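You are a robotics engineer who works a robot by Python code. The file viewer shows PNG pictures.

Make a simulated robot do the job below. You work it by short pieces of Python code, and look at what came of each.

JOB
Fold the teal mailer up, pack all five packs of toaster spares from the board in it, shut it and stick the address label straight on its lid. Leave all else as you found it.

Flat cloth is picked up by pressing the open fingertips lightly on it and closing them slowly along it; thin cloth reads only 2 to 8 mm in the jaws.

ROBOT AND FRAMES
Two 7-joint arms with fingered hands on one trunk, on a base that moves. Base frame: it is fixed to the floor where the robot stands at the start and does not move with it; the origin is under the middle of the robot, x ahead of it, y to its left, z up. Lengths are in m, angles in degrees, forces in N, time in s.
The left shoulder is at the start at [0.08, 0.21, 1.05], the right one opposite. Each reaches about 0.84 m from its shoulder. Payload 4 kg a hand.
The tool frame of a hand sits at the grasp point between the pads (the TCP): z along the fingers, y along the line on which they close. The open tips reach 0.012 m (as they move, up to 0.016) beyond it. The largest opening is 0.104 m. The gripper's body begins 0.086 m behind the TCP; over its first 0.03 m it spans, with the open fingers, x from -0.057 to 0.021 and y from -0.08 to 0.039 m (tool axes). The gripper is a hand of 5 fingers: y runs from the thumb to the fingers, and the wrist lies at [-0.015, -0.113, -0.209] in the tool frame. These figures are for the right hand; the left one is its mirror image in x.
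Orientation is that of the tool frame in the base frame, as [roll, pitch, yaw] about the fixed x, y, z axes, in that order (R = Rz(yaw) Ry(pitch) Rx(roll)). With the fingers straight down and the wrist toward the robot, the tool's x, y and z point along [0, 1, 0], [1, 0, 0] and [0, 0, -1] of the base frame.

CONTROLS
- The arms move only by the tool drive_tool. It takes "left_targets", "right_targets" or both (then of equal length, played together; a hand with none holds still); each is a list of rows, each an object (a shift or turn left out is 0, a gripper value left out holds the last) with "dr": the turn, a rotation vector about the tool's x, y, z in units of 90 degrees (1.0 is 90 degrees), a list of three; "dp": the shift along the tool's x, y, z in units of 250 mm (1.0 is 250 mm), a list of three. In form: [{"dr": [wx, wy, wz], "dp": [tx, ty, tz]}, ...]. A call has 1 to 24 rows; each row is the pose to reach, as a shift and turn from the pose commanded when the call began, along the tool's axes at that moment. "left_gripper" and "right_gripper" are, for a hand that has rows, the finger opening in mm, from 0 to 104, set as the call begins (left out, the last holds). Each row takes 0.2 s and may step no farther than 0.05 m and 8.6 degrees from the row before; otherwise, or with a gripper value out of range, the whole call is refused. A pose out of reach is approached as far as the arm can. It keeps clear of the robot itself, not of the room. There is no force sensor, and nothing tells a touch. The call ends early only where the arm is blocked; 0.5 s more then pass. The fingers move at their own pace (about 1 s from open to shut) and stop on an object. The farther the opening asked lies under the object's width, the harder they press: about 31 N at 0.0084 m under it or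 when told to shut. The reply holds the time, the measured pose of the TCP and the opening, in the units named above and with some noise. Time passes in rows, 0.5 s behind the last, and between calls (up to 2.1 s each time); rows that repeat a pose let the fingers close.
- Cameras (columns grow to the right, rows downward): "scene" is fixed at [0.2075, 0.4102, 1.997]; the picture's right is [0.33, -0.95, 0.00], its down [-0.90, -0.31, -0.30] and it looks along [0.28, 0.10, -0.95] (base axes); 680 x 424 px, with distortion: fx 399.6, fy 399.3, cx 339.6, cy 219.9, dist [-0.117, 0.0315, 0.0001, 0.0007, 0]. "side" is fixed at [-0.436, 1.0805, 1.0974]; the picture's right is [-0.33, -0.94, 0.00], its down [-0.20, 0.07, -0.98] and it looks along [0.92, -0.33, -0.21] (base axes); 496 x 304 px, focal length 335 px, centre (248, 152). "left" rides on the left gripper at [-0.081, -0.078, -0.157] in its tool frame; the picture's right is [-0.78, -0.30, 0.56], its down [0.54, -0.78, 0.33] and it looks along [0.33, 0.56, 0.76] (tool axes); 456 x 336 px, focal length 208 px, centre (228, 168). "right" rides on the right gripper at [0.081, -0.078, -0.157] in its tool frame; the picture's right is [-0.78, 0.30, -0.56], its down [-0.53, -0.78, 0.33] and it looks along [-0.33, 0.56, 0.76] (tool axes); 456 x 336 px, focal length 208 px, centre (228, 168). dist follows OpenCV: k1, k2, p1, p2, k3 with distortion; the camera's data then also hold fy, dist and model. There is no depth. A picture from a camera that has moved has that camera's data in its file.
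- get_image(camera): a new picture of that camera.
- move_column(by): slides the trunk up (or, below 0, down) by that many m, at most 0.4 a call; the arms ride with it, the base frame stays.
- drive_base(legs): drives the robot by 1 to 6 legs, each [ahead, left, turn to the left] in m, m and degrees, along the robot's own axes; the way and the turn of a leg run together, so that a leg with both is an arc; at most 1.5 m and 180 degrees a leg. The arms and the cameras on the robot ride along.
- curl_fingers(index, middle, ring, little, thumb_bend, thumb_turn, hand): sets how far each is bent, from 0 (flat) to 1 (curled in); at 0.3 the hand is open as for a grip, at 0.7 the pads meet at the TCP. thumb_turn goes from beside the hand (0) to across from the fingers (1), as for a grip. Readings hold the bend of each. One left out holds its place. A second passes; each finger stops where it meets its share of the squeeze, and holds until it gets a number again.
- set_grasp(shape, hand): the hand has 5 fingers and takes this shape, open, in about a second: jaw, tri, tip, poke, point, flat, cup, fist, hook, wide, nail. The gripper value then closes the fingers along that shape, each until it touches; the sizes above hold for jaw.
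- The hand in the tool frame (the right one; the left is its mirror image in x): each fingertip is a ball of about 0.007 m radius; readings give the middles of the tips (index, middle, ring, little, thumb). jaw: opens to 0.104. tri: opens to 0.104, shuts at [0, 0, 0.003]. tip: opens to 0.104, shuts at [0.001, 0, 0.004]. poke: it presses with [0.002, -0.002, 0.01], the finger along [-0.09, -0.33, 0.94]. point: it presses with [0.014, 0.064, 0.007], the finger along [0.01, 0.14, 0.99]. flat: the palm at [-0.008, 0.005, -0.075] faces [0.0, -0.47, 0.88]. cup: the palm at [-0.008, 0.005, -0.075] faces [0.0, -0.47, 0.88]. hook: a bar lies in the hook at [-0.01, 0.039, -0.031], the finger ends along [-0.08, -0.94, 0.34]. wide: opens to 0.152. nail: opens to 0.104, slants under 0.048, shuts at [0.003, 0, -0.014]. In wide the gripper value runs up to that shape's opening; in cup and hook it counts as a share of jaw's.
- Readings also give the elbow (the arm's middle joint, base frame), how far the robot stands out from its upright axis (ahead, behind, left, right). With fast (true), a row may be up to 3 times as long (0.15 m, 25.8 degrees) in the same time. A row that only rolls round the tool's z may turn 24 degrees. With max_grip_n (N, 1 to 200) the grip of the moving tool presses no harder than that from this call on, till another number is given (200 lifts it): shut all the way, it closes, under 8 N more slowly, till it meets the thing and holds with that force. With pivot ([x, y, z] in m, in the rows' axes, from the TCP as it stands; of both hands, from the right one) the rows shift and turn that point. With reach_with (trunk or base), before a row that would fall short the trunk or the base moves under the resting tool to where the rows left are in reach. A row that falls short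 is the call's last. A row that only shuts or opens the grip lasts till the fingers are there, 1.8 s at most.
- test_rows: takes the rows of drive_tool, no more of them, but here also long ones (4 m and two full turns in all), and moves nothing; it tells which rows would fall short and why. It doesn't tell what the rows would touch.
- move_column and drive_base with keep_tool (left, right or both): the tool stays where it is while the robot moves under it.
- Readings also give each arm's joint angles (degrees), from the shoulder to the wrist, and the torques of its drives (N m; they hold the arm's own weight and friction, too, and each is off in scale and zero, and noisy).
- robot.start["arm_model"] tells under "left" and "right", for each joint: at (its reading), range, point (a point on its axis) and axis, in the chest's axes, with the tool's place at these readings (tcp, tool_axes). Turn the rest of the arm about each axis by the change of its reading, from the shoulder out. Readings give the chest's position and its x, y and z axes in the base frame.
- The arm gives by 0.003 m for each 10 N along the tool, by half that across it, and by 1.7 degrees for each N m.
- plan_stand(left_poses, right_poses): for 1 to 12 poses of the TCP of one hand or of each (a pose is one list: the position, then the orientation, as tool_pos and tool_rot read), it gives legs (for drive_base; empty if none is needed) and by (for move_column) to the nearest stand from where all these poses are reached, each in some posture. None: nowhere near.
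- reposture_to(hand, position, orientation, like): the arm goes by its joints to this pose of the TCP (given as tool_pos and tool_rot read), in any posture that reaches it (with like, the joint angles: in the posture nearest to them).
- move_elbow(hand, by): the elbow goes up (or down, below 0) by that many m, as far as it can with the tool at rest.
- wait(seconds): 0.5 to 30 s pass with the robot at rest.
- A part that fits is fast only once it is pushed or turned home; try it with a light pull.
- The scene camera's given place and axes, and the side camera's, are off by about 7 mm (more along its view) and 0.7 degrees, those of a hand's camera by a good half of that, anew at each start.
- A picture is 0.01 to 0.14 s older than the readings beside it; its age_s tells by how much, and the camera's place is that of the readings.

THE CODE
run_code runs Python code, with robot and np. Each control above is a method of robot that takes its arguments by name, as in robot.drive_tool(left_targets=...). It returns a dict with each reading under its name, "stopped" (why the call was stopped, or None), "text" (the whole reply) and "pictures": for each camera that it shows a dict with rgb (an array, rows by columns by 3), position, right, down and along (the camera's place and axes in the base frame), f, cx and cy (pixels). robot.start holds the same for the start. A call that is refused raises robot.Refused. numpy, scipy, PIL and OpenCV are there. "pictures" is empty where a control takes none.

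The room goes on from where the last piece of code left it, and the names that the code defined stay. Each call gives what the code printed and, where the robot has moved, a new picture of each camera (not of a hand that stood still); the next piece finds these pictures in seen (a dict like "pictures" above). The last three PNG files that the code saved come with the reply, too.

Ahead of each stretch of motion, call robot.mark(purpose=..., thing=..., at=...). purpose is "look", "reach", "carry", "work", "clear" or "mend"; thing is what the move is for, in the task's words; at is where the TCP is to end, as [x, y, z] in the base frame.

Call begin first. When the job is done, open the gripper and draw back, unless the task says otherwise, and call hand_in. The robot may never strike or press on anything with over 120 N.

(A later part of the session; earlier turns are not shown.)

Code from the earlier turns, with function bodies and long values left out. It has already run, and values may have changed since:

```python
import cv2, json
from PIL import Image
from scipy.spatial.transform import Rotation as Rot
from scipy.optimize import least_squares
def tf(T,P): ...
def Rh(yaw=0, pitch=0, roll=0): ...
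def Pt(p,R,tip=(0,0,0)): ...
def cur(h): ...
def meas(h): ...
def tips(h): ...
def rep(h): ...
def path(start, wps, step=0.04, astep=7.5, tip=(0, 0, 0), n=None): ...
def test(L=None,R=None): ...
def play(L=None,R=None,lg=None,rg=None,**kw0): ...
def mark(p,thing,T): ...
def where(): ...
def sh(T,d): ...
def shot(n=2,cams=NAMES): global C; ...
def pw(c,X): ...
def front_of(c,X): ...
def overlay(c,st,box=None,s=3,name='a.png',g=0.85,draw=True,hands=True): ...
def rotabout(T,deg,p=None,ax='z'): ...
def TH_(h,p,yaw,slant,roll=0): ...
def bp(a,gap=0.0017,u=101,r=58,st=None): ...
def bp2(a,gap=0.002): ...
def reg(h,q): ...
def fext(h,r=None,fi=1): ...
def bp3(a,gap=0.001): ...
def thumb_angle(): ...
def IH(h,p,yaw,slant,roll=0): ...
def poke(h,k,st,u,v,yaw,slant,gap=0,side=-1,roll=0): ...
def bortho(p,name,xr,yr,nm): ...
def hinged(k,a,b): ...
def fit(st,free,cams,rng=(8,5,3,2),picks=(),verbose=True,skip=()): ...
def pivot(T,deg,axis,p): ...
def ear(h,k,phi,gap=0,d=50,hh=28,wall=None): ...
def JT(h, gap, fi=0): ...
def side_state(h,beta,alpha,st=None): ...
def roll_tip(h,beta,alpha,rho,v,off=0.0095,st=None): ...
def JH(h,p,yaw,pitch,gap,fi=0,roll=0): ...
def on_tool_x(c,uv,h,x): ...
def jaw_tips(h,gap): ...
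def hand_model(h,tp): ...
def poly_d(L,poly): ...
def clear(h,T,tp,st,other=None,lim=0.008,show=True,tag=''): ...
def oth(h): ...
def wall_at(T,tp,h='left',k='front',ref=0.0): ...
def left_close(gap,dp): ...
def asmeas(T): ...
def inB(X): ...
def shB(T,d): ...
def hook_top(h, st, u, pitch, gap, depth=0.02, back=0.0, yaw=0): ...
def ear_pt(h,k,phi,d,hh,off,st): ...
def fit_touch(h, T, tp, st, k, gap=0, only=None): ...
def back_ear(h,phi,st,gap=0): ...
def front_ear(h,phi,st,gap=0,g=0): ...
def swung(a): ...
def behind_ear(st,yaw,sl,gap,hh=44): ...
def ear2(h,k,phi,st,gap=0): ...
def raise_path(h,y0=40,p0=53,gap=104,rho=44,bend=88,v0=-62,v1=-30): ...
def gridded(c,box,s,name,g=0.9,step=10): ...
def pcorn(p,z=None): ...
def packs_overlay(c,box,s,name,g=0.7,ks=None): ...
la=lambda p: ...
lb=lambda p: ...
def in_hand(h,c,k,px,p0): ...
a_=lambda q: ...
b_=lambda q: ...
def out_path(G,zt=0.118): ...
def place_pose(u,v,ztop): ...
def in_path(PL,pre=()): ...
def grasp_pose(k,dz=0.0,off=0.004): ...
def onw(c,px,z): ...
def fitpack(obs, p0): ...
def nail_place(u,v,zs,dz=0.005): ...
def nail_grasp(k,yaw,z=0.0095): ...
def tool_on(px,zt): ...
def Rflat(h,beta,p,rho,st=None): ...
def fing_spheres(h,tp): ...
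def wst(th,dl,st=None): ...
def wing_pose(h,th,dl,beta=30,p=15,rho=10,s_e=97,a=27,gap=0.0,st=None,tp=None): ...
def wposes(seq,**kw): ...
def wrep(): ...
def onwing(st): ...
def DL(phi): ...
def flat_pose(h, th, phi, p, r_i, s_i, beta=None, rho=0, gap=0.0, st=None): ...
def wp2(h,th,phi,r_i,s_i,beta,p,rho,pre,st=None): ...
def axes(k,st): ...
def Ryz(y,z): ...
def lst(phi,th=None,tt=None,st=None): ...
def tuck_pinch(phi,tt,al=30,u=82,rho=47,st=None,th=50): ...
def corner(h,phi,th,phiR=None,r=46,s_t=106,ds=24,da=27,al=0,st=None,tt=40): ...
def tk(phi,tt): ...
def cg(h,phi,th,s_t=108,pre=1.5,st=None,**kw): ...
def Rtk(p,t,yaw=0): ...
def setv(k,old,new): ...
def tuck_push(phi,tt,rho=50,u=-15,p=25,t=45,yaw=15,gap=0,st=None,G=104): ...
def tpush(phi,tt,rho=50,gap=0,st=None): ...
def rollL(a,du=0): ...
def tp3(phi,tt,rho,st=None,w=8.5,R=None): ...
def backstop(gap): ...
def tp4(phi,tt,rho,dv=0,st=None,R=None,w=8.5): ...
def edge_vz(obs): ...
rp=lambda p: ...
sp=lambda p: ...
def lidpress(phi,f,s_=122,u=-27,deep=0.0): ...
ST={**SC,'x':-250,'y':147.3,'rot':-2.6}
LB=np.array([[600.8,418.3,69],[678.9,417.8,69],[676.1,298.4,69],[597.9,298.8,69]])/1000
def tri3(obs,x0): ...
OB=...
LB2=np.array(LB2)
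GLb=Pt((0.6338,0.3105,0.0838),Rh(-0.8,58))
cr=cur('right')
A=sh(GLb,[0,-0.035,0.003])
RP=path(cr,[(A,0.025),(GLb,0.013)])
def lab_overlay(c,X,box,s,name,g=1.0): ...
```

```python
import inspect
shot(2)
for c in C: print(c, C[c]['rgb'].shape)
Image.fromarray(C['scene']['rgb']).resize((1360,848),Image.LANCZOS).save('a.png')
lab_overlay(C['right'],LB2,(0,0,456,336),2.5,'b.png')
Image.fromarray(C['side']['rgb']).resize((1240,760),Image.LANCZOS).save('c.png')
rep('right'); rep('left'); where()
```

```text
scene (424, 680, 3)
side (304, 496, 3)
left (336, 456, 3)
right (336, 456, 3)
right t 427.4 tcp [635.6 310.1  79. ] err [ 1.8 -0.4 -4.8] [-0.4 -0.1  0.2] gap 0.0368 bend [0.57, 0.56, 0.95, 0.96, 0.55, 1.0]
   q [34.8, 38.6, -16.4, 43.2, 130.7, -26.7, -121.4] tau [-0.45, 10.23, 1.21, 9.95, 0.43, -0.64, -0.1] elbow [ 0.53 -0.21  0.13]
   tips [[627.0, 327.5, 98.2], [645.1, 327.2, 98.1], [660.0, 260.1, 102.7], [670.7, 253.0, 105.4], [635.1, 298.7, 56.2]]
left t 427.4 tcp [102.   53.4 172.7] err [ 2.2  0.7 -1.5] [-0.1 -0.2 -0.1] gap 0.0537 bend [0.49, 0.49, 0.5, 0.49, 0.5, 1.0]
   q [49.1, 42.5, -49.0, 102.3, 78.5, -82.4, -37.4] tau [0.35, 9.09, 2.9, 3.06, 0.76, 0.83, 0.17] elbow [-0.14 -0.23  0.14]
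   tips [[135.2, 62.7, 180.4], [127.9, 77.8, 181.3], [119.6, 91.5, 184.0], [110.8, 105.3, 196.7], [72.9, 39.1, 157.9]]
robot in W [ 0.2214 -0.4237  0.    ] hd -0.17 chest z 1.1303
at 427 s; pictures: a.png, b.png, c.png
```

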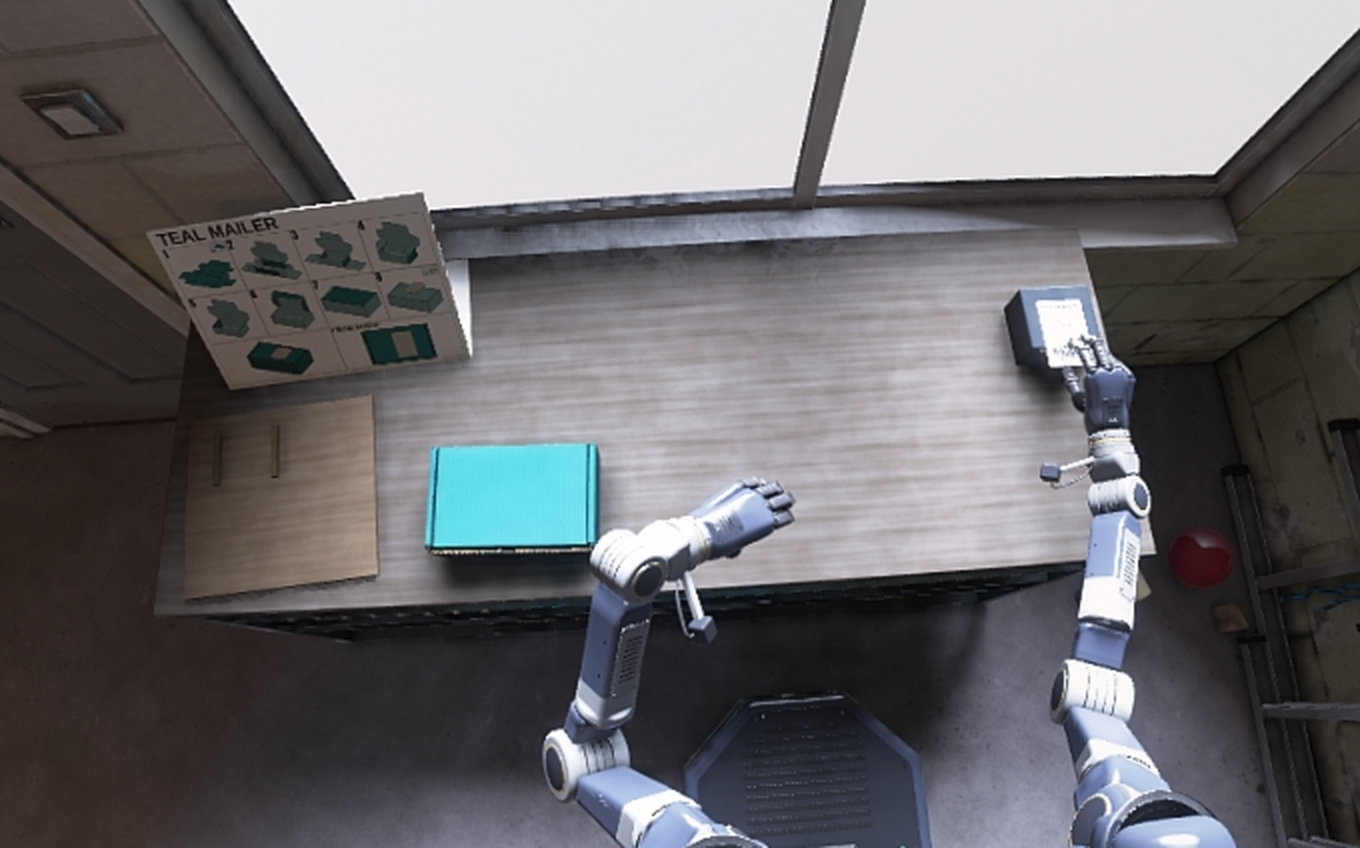

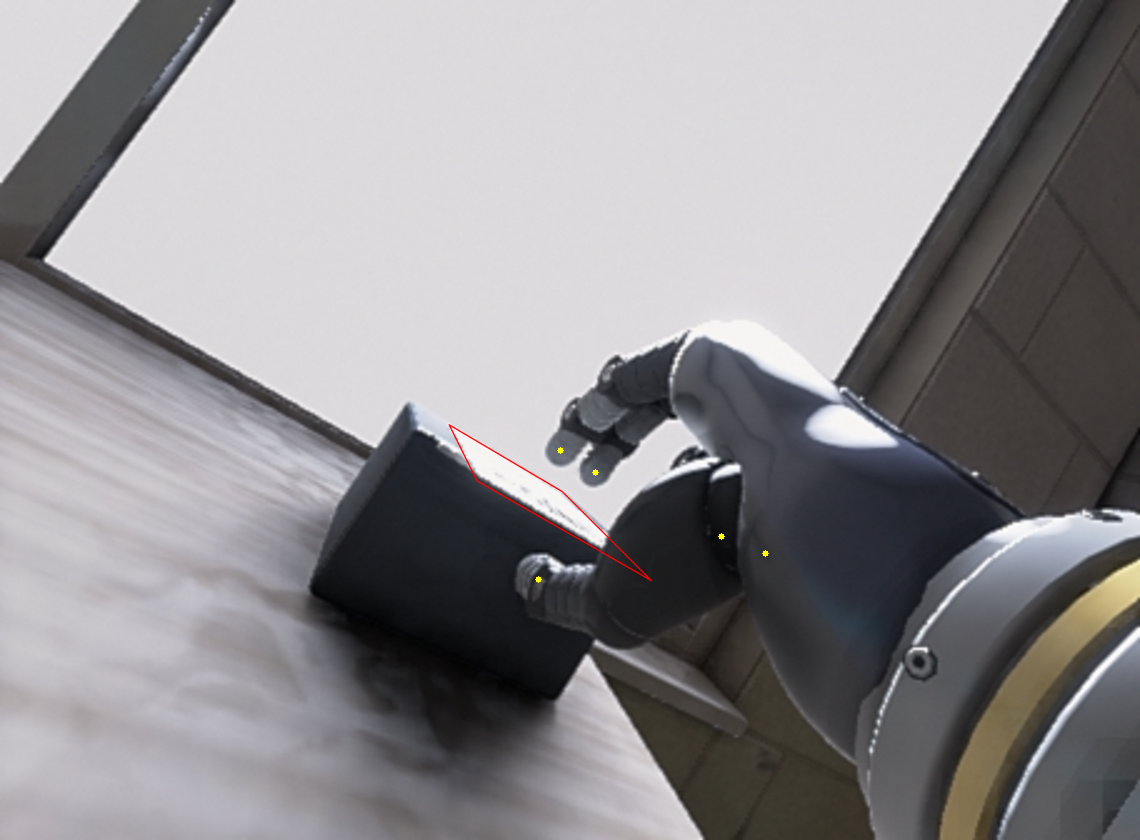

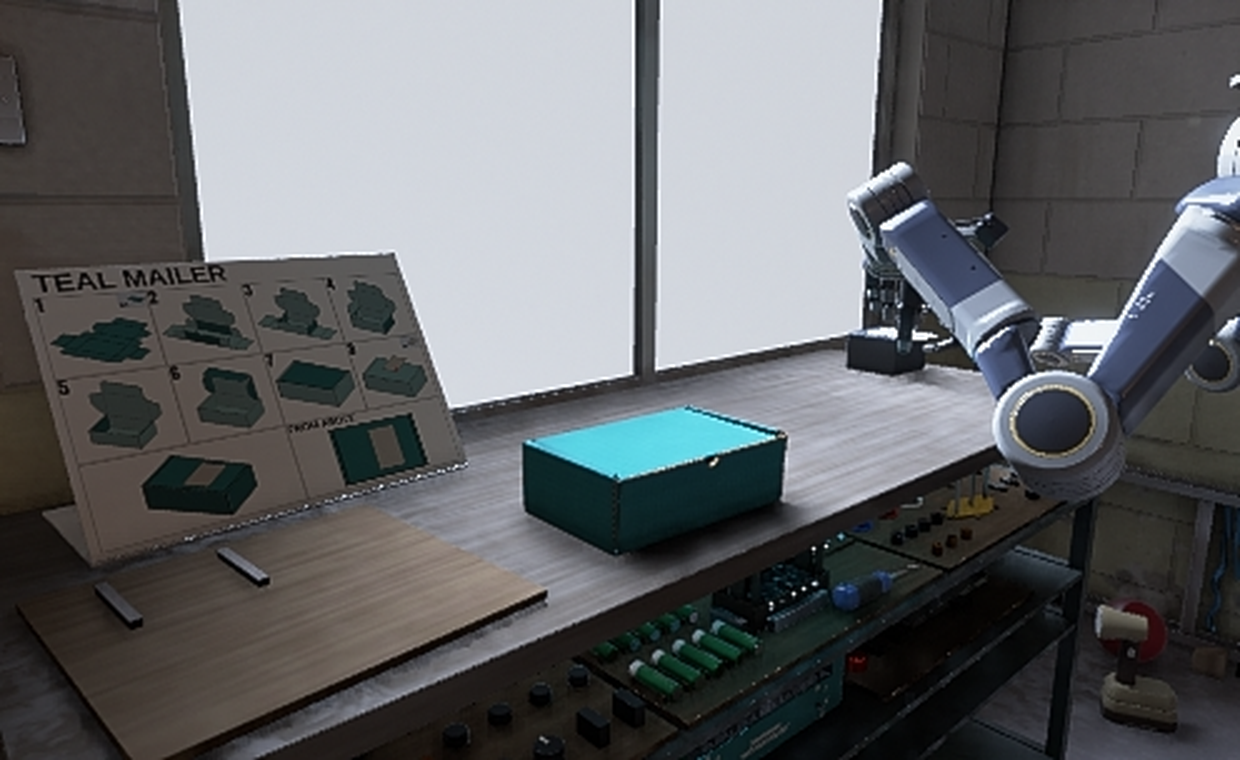

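```python
mark('reach','address label',cur('right'))
ok=play(R=[cur('right')],rg=0,max_grip_n=10)
rep('right')
shot(2,('scene','right'))
lab_overlay(C['right'],LB2,(130,120,330,290),5,'b.png')
lab_overlay(C['scene'],LB2,(490,130,590,230),8,'a.png')
```

```text
right t 429.3 tcp [636.5 310.1  81. ] err [ 2.7 -0.4 -2.8] [-0.1 -0.2  0.3] gap 0.0012 bend [0.7, 0.7, 0.96, 0.97, 0.68, 1.0]
   q [34.8, 38.7, -16.3, 43.3, 130.7, -26.9, -121.5] tau [-1.51, 8.65, 1.21, 7.03, 0.17, -0.22, -0.17] elbow [ 0.53 -0.21  0.13]
   tips [[628.8, 316.7, 83.8], [645.5, 317.4, 83.7], [661.1, 258.6, 103.7], [672.0, 252.2, 107.7], [636.6, 307.8, 71.4]]
at 429 s; pictures: scene, right, side, b.png, a.png
```

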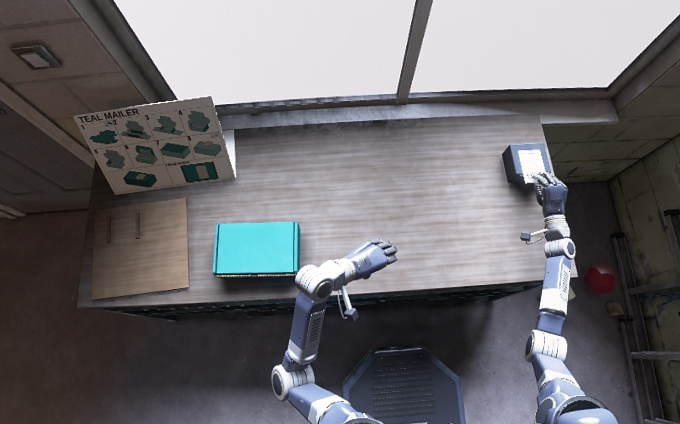

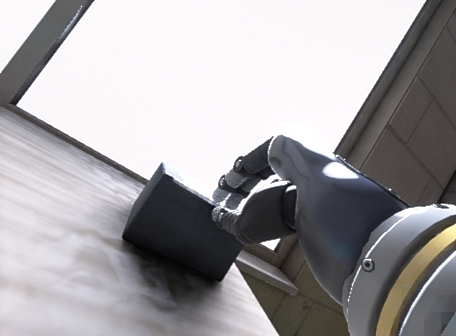

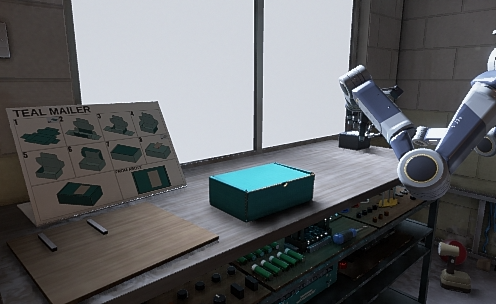

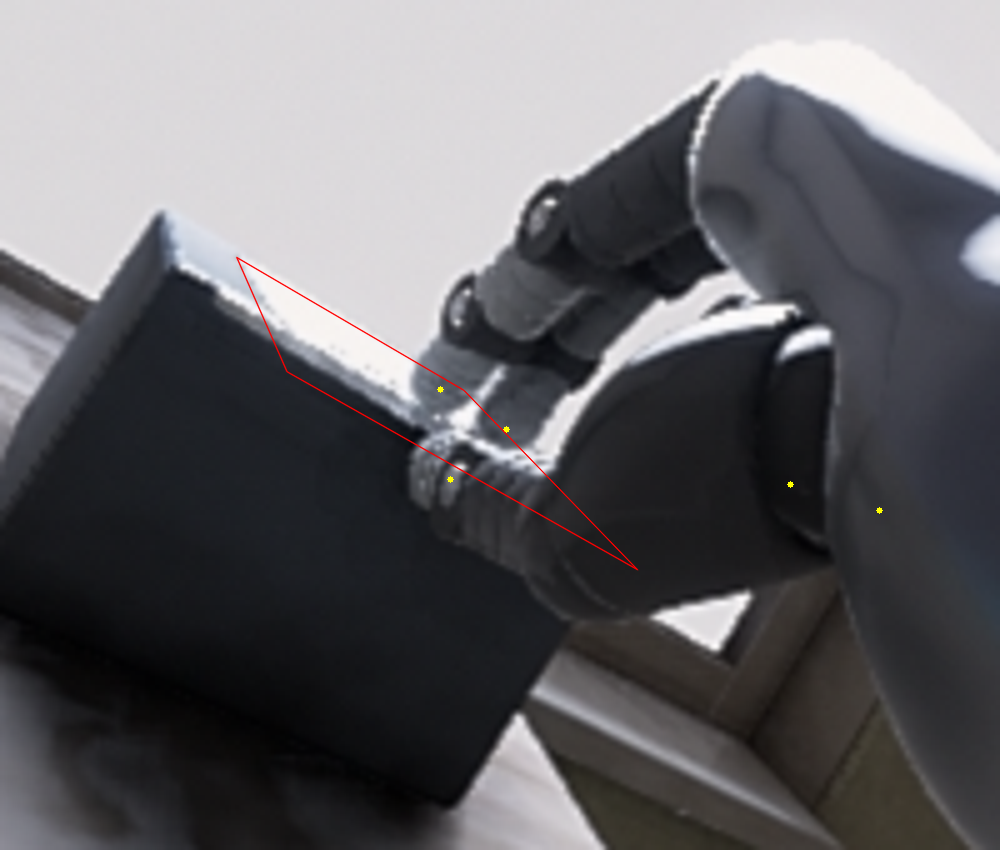

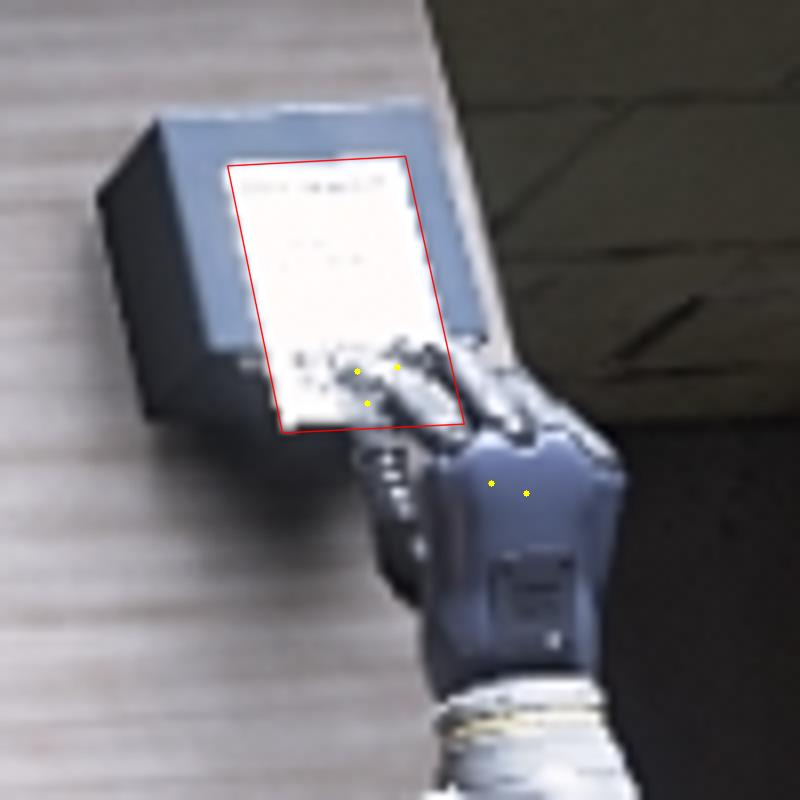

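```python
T0=cur('right')
T1=sh(T0,(0,-0.012,0.012)); T2=sh(T0,(0,-0.028,0.034))
mark('work','address label',T2)
R=path(T0,[(T1,0.004),(T2,0.008)])
print(len(R))
test(R=R)
ok=play(R=R)
rep('right')
shot(2,('scene','right','side'))
lab_overlay(C['right'],LB2,(110,100,330,290),5,'b.png')
lab_overlay(C['scene'],LB2,(490,130,590,230),8,'a.png')
```

```text
8
every row is in reach
right fingertips at the last pose, as now bent (base frame): [[0.862, 0.001, 0.874], [0.87, -0.015, 0.873], [0.822, -0.052, 0.895], [0.82, -0.065, 0.898], [0.857, -0.01, 0.861]]
right t 431.4 tcp [635.3 280.8 111.1] err [ 1.5 -1.7 -6.7] [-0.3  0.2  0.2] gap 0.0001 bend [0.71, 0.71, 1.0, 1.0, 0.69, 1.0]
   q [45.3, 34.7, -29.5, 58.0, 122.4, -20.8, -105.2] tau [-1.32, 8.9, 1.76, 9.65, 0.36, -0.31, -0.11] elbow [ 0.55 -0.24  0.11]
   tips [[628.6, 286.5, 113.6], [645.2, 285.0, 110.2], [660.0, 222.7, 143.6], [671.8, 218.0, 145.0], [635.5, 278.1, 103.2]]
at 431 s; pictures: scene, right, side, b.png, a.png
```

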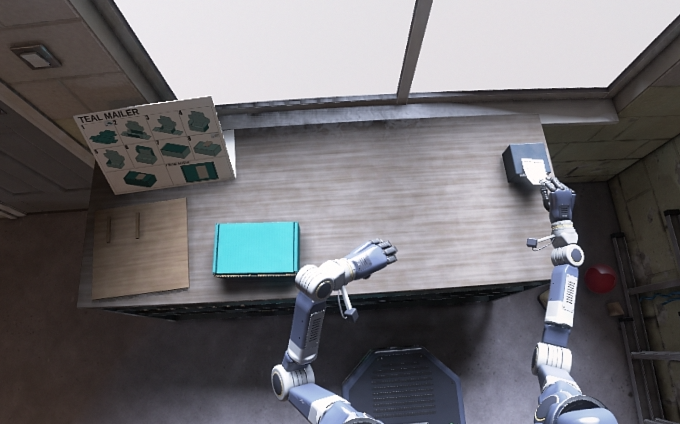

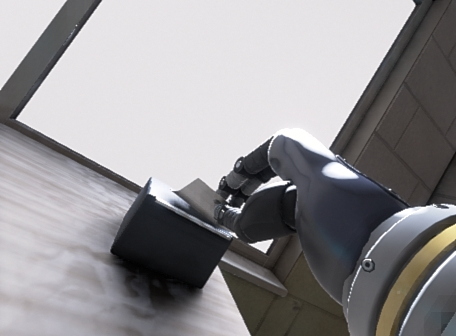

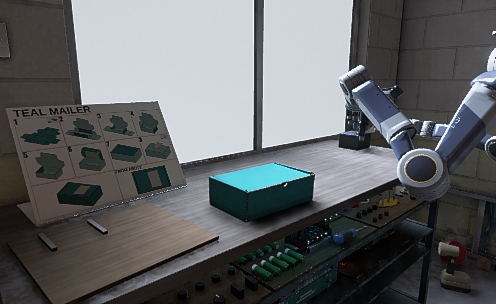

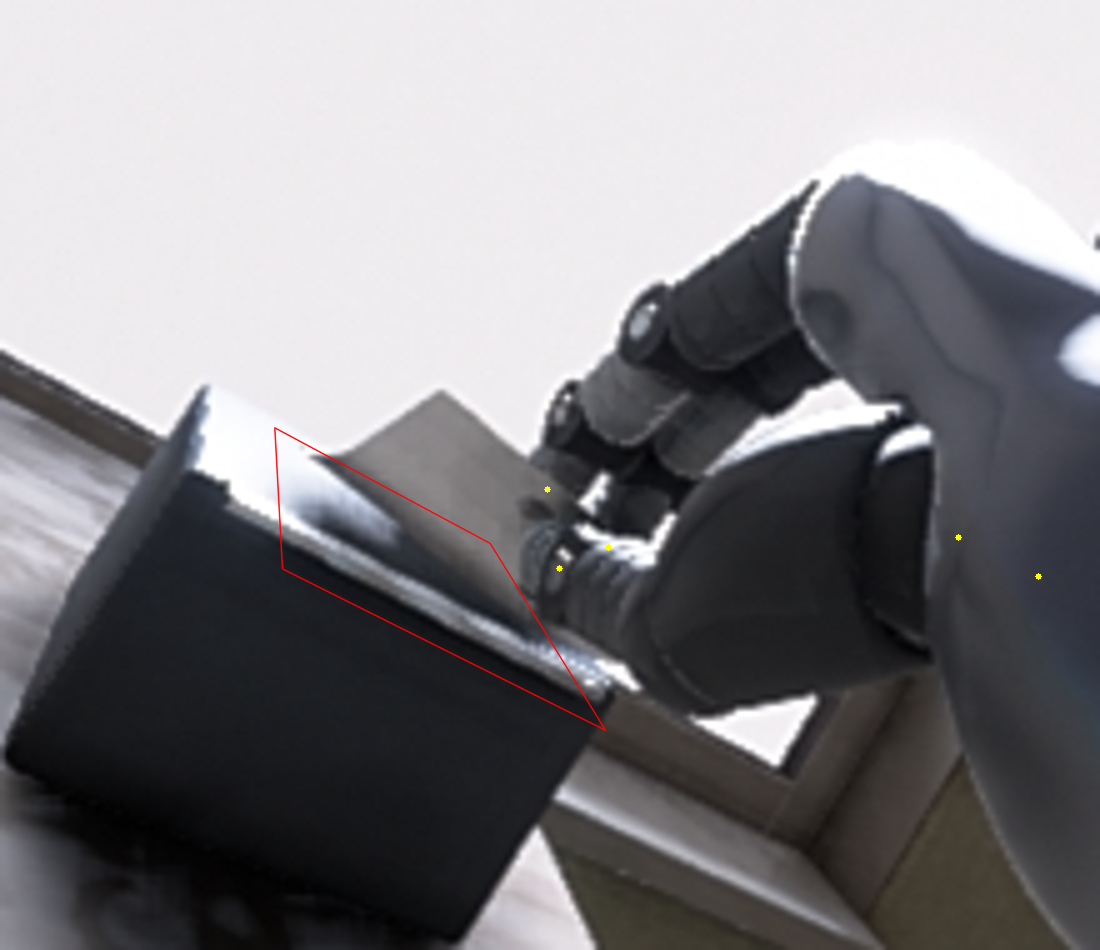

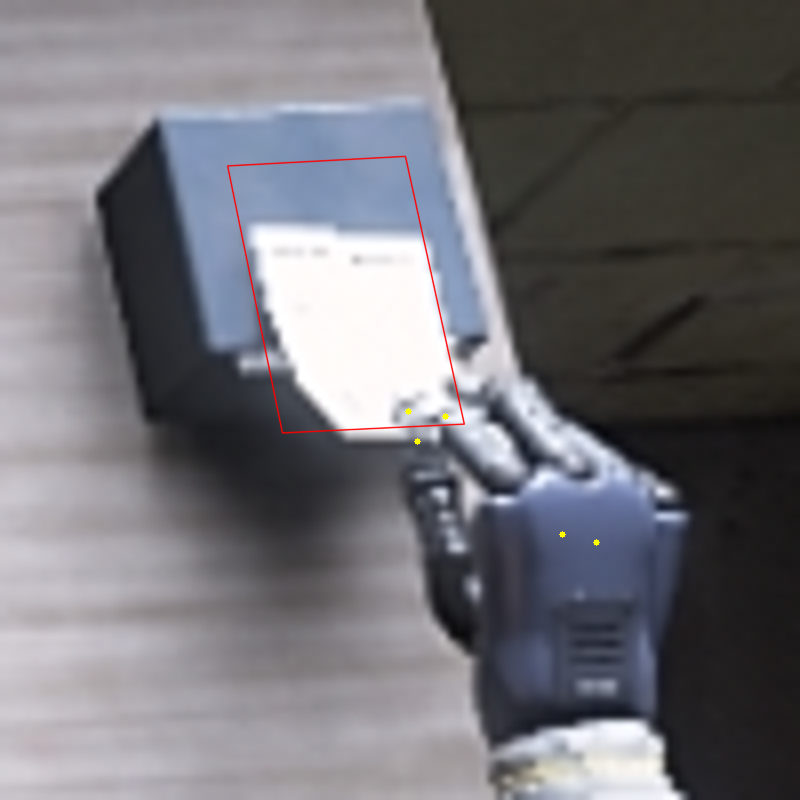

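```python
shot(4)
gridded(C['right'],(140,165,250,255),10,'b.png',0.7)
gridded(C['scene'],(510,145,570,200),16,'a.png',1.4)
px=pw(C['left'],[[0.635,0.33,0.09]])[0]; print(px)
x0,y0=int(px[0]),int(px[1])
gridded(C['left'],(max(0,x0-45),max(0,y0-40),min(456,x0+45),min(336,y0+40)),11,'c.png',0.9)
```

```text
[222.2257  88.3507]
at 431 s; pictures: b.png, a.png, c.png
```

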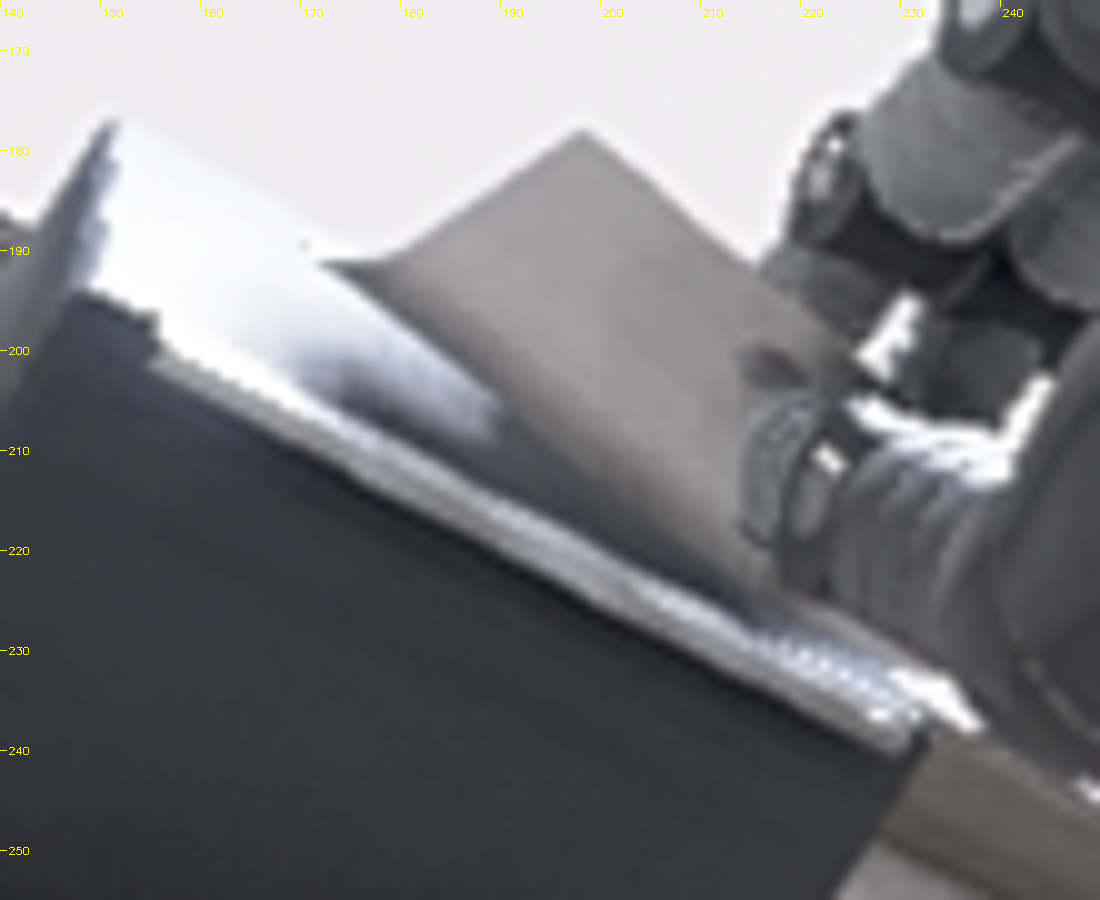

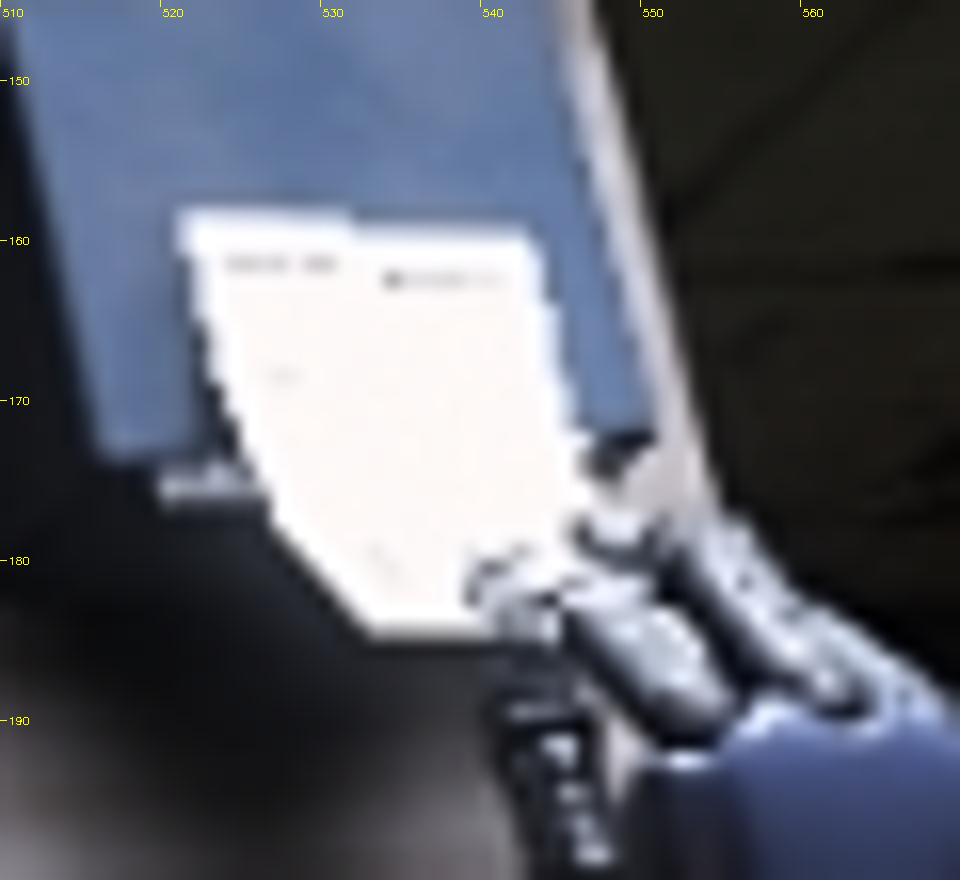

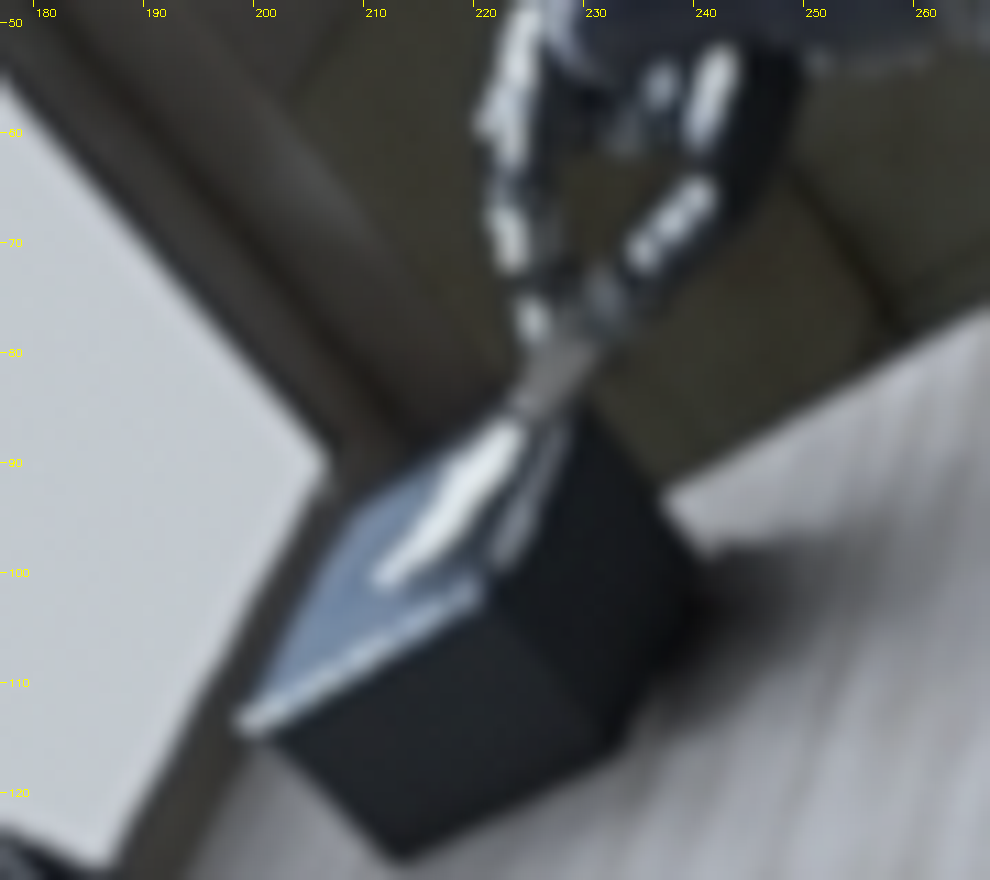

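```python
T0=cur('right')
T1=sh(T0,(0,-0.012,0.04)); T2=Pt((0.60,0.235,0.205),Rh(-0.8,58))
mark('carry','address label',T2)
R=path(T0,[(T1,0.014),(T2,0.02)])
print(len(R))
test(R=R)
ok=play(R=R)
rep('right')
shot(4)
c=pw(C['right'],[cur('right')[:3,3]])[0]; print(c)
gridded(C['right'],(140,150,280,280),8,'b.png',0.7)
c=pw(C['scene'],[cur('right')[:3,3]])[0]; x0,y0=int(c[0]),int(c[1])
gridded(C['scene'],(x0-35,y0-45,x0+25,y0+15),16,'a.png',1.4)
px=pw(C['left'],[cur('right')[:3,3]])[0]; print(px)
x0,y0=int(px[0]),int(px[1])
gridded(C['left'],(max(0,x0-45),max(0,y0-30),min(456,x0+45),min(336,y0+50)),11,'c.png',0.9)
```

```text
7
every row is in reach
right fingertips at the last pose, as now bent (base frame): [[0.805, 0.011, 0.961], [0.811, -0.005, 0.958], [0.759, -0.042, 0.99], [0.759, -0.055, 0.992], [0.8, 0.002, 0.95]]
right t 433.4 tcp [602.9 235.9 199.7] err [ 2.9  0.9 -5.3] [-0.2  0.3  0.2] gap 0.0001 bend [0.71, 0.71, 1.0, 1.0, 0.69, 1.0]
   q [74.9, 57.6, -87.3, 84.5, 117.3, 11.2, -60.0] tau [-1.29, 7.69, 4.88, 5.04, -0.23, 0.46, -0.11] elbow [ 0.68 -0.3   0.21]
   tips [[596.8, 240.5, 202.2], [612.8, 240.1, 198.8], [627.7, 177.7, 232.0], [639.4, 173.1, 233.4], [603.3, 233.4, 192.5]]
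[227.0529 199.4885]
[217.4146  46.7946]
at 433 s; pictures: scene, right, side, b.png, a.png, c.png
```

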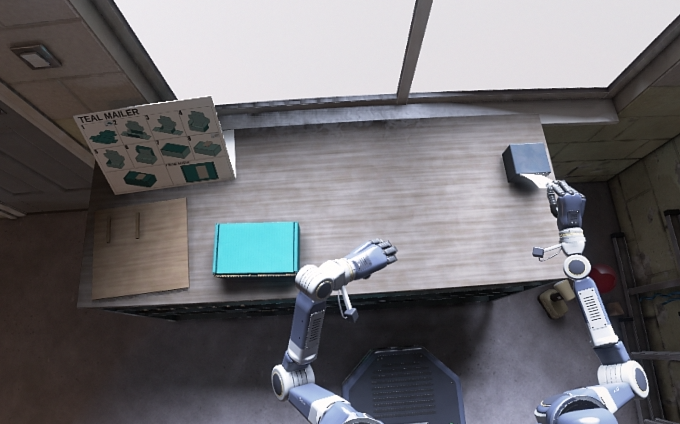

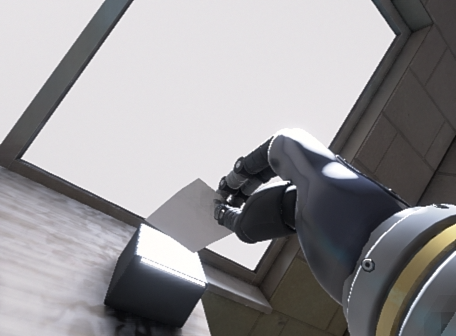

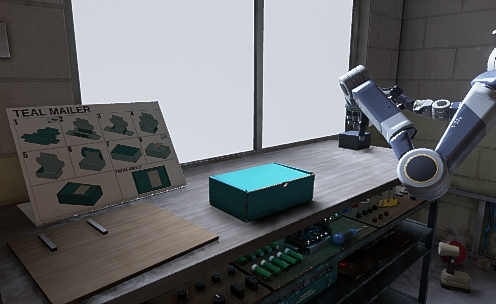

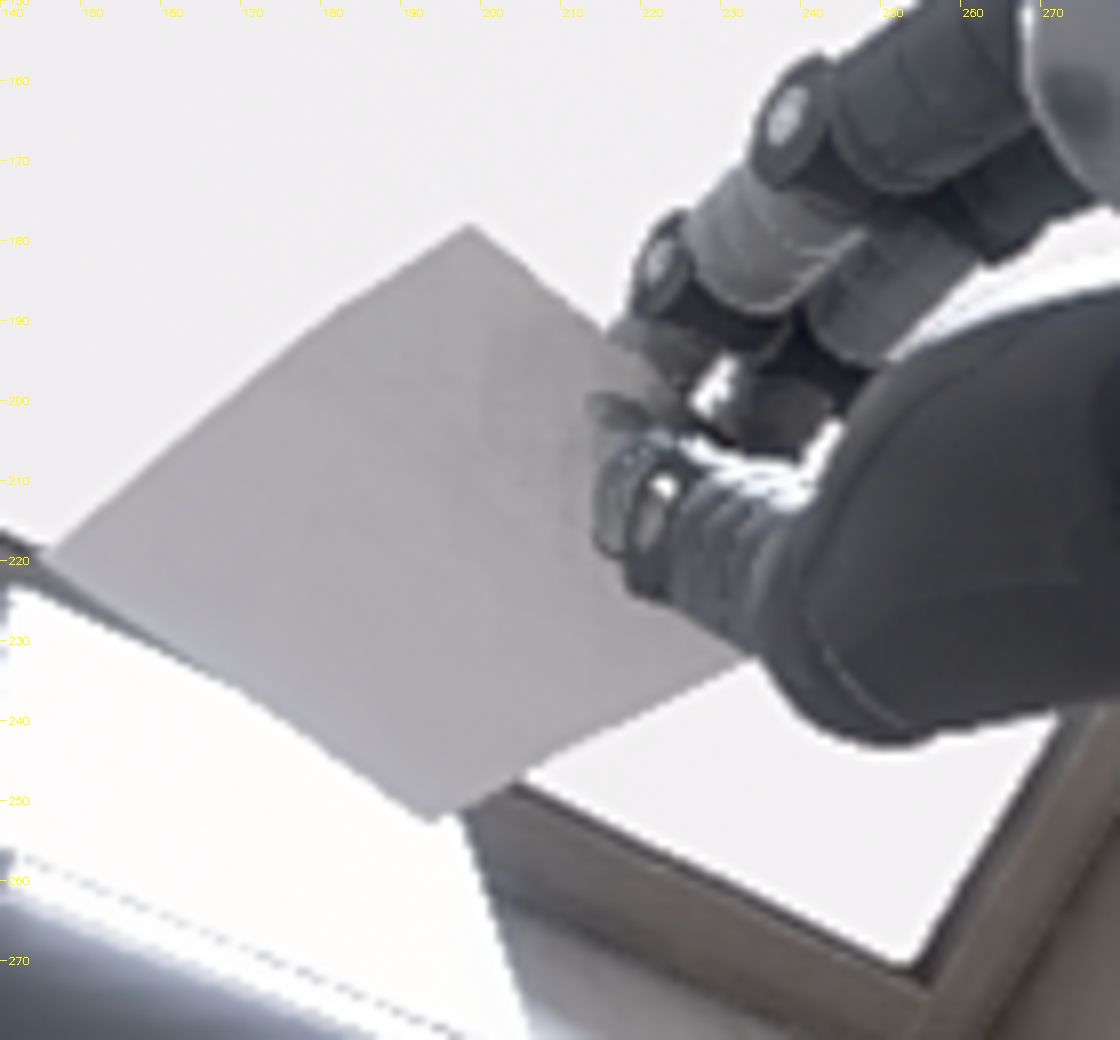

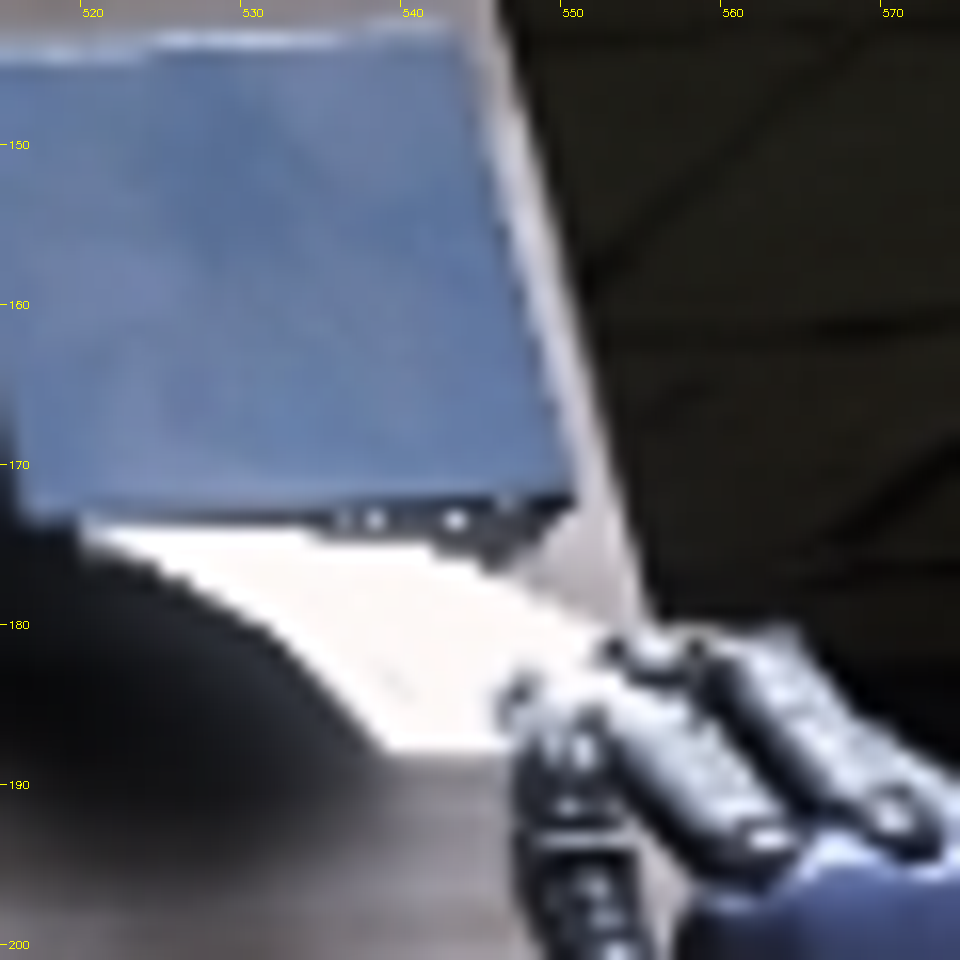

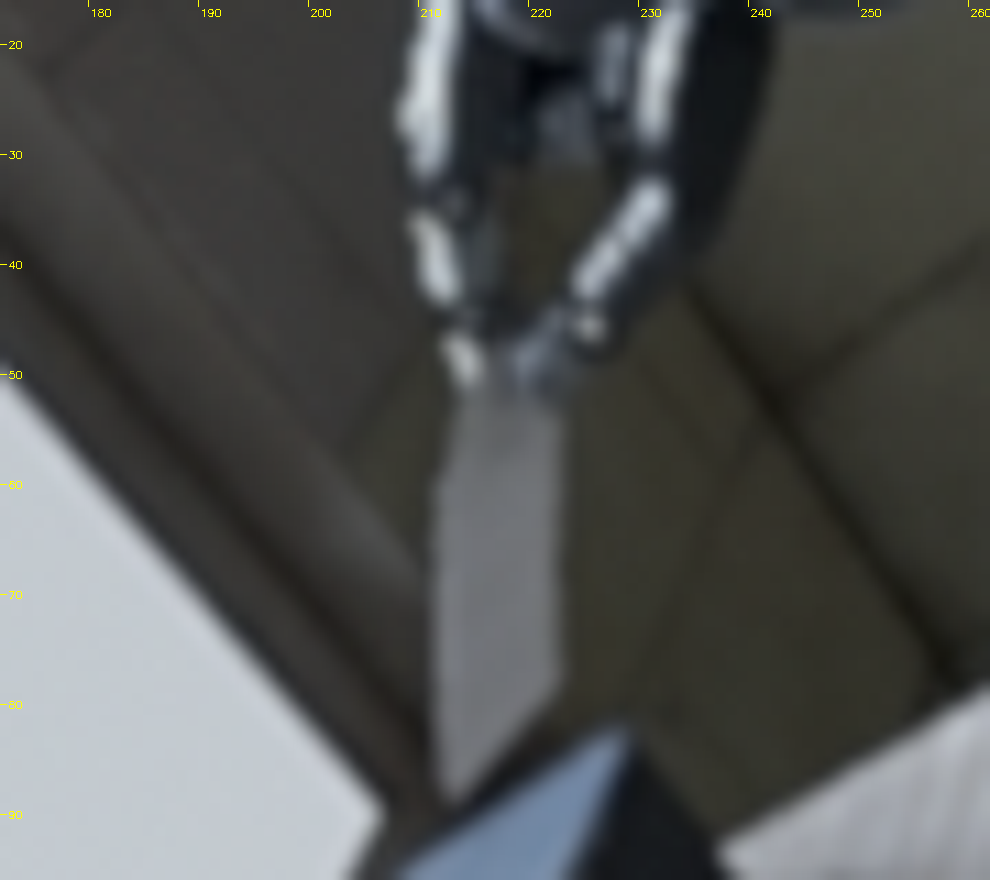

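```python
LWD,LLN=0.076,0.117
def lab_pts(p,T=None,ns=3):
    # p: x,y,z of near edge's middle (mm), yaw,pitch,roll, bends ; returns left and right edge points from near to far
    R=Rot.from_euler('ZXY',p[3:6],degrees=True).as_matrix(); o=np.array(p[:3])/1000
    L=[o-R[:,0]*LWD/2]; Rr=[o+R[:,0]*LWD/2]
    for k in range(ns):
        if k: R=R@Rot.from_euler('x',p[5+k],degrees=True).as_matrix()
        o=o+R[:,1]*LLN/ns; L.append(o-R[:,0]*LWD/2); Rr.append(o+R[:,0]*LWD/2)
    L=np.array(L); Rr=np.array(Rr)
    if T is not None: L=tf(T,L); Rr=tf(T,Rr)
    return L,Rr
def dline(c,A,B,px):
    a,b=pw(C[c],[A,B]); d=(b-a)/np.linalg.norm(b-a); return d[0]*(px[1]-a[1])-d[1]*(px[0]-a[0])
def res(p):
    L,Rr=lab_pts(p); r=[]
    for c,X,px,w in [('right',L[0],(198.6,178.0),1),('right',L[3],(145.8,219.2),1),('right',Rr[3],(193.7,252.8),1),
                     ('scene',L[0],(539.2,188.0),1),('scene',L[3],(520,174.2),0.6),('left',L[3],(213,89.5),0.7),('left',Rr[3],(222.9,78.3),0.7)]:
        r+=list((pw(C[c],[X])[0]-px)*w)
    r+=[dline('right',L[0],Rr[0],(215.5,191.2)),dline('right',L[0],Rr[0],(226,200.5))*0.5,dline('right',L[0],L[1],(183,188.2)),dline('right',L[1],L[2],(170,198.5)),dline('right',Rr[2],Rr[3],(206,246.7)),dline('right',Rr[1],Rr[2],(233,232.8))]
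    r+=[dline('scene',L[0],L[1],(532,180.5)),dline('scene',L[1],L[2],(527,177.5)),dline('scene',L[0],Rr[0],(546,188)),dline('scene',Rr[1],Rr[2],(549,178.3))*0.7,dline('left',Rr[1],Rr[2],(222.8,62))*0.7,dline('left',L[1],L[2],(211.5,68))*0.7]
    r+=[(p[6]+8)/20,(p[7]+3)/20]
    return np.array(r)
o=least_squares(res,[603,225,205,0,-35,12,-8,-3]); PL=o.x; print(np.round(PL,1)); print(np.round(o.fun,1))
L,Rr=lab_pts(PL); print(np.round(L*1000,1)); print(np.round(Rr*1000,1))
def lab_poly(p,T=None):
    L,Rr=lab_pts(p,T); return np.vstack([L,Rr[::-1]])
X=lab_poly(PL)
lab_overlay(C['right'],X,(140,150,280,280),7,'b.png',0.8)
lab_overlay(C['scene'],X,(510,150,570,205),14,'a.png',1.2)
lab_overlay(C['left'],X,(180,20,260,100),10,'c.png',0.9)
```

```text
[601.9 226.9 204.1   1.7 -34.7   8.6 -14.6   1.8]
[-0.  -0.3 -0.9  0.5  0.4 -0.1  0.3  0.3 -0.1 -0.9 -0.9  0.2 -1.1  0.1 -0.1  0.3 -0.2 -0.   0.3  0.6 -0.7 -0.2 -0.6 -0.1 -0.7 -0.  -0.3  0.2]
[[564.3 229.  208.8]
 [563.3 261.1 186.6]
 [561.1 286.6 157.1]
 [559.1 312.9 128.5]]
[[639.6 224.7 199.4]
 [638.6 256.8 177.2]
 [636.4 282.2 147.7]
 [634.4 308.6 119.1]]
at 433 s; pictures: b.png, a.png, c.png
```

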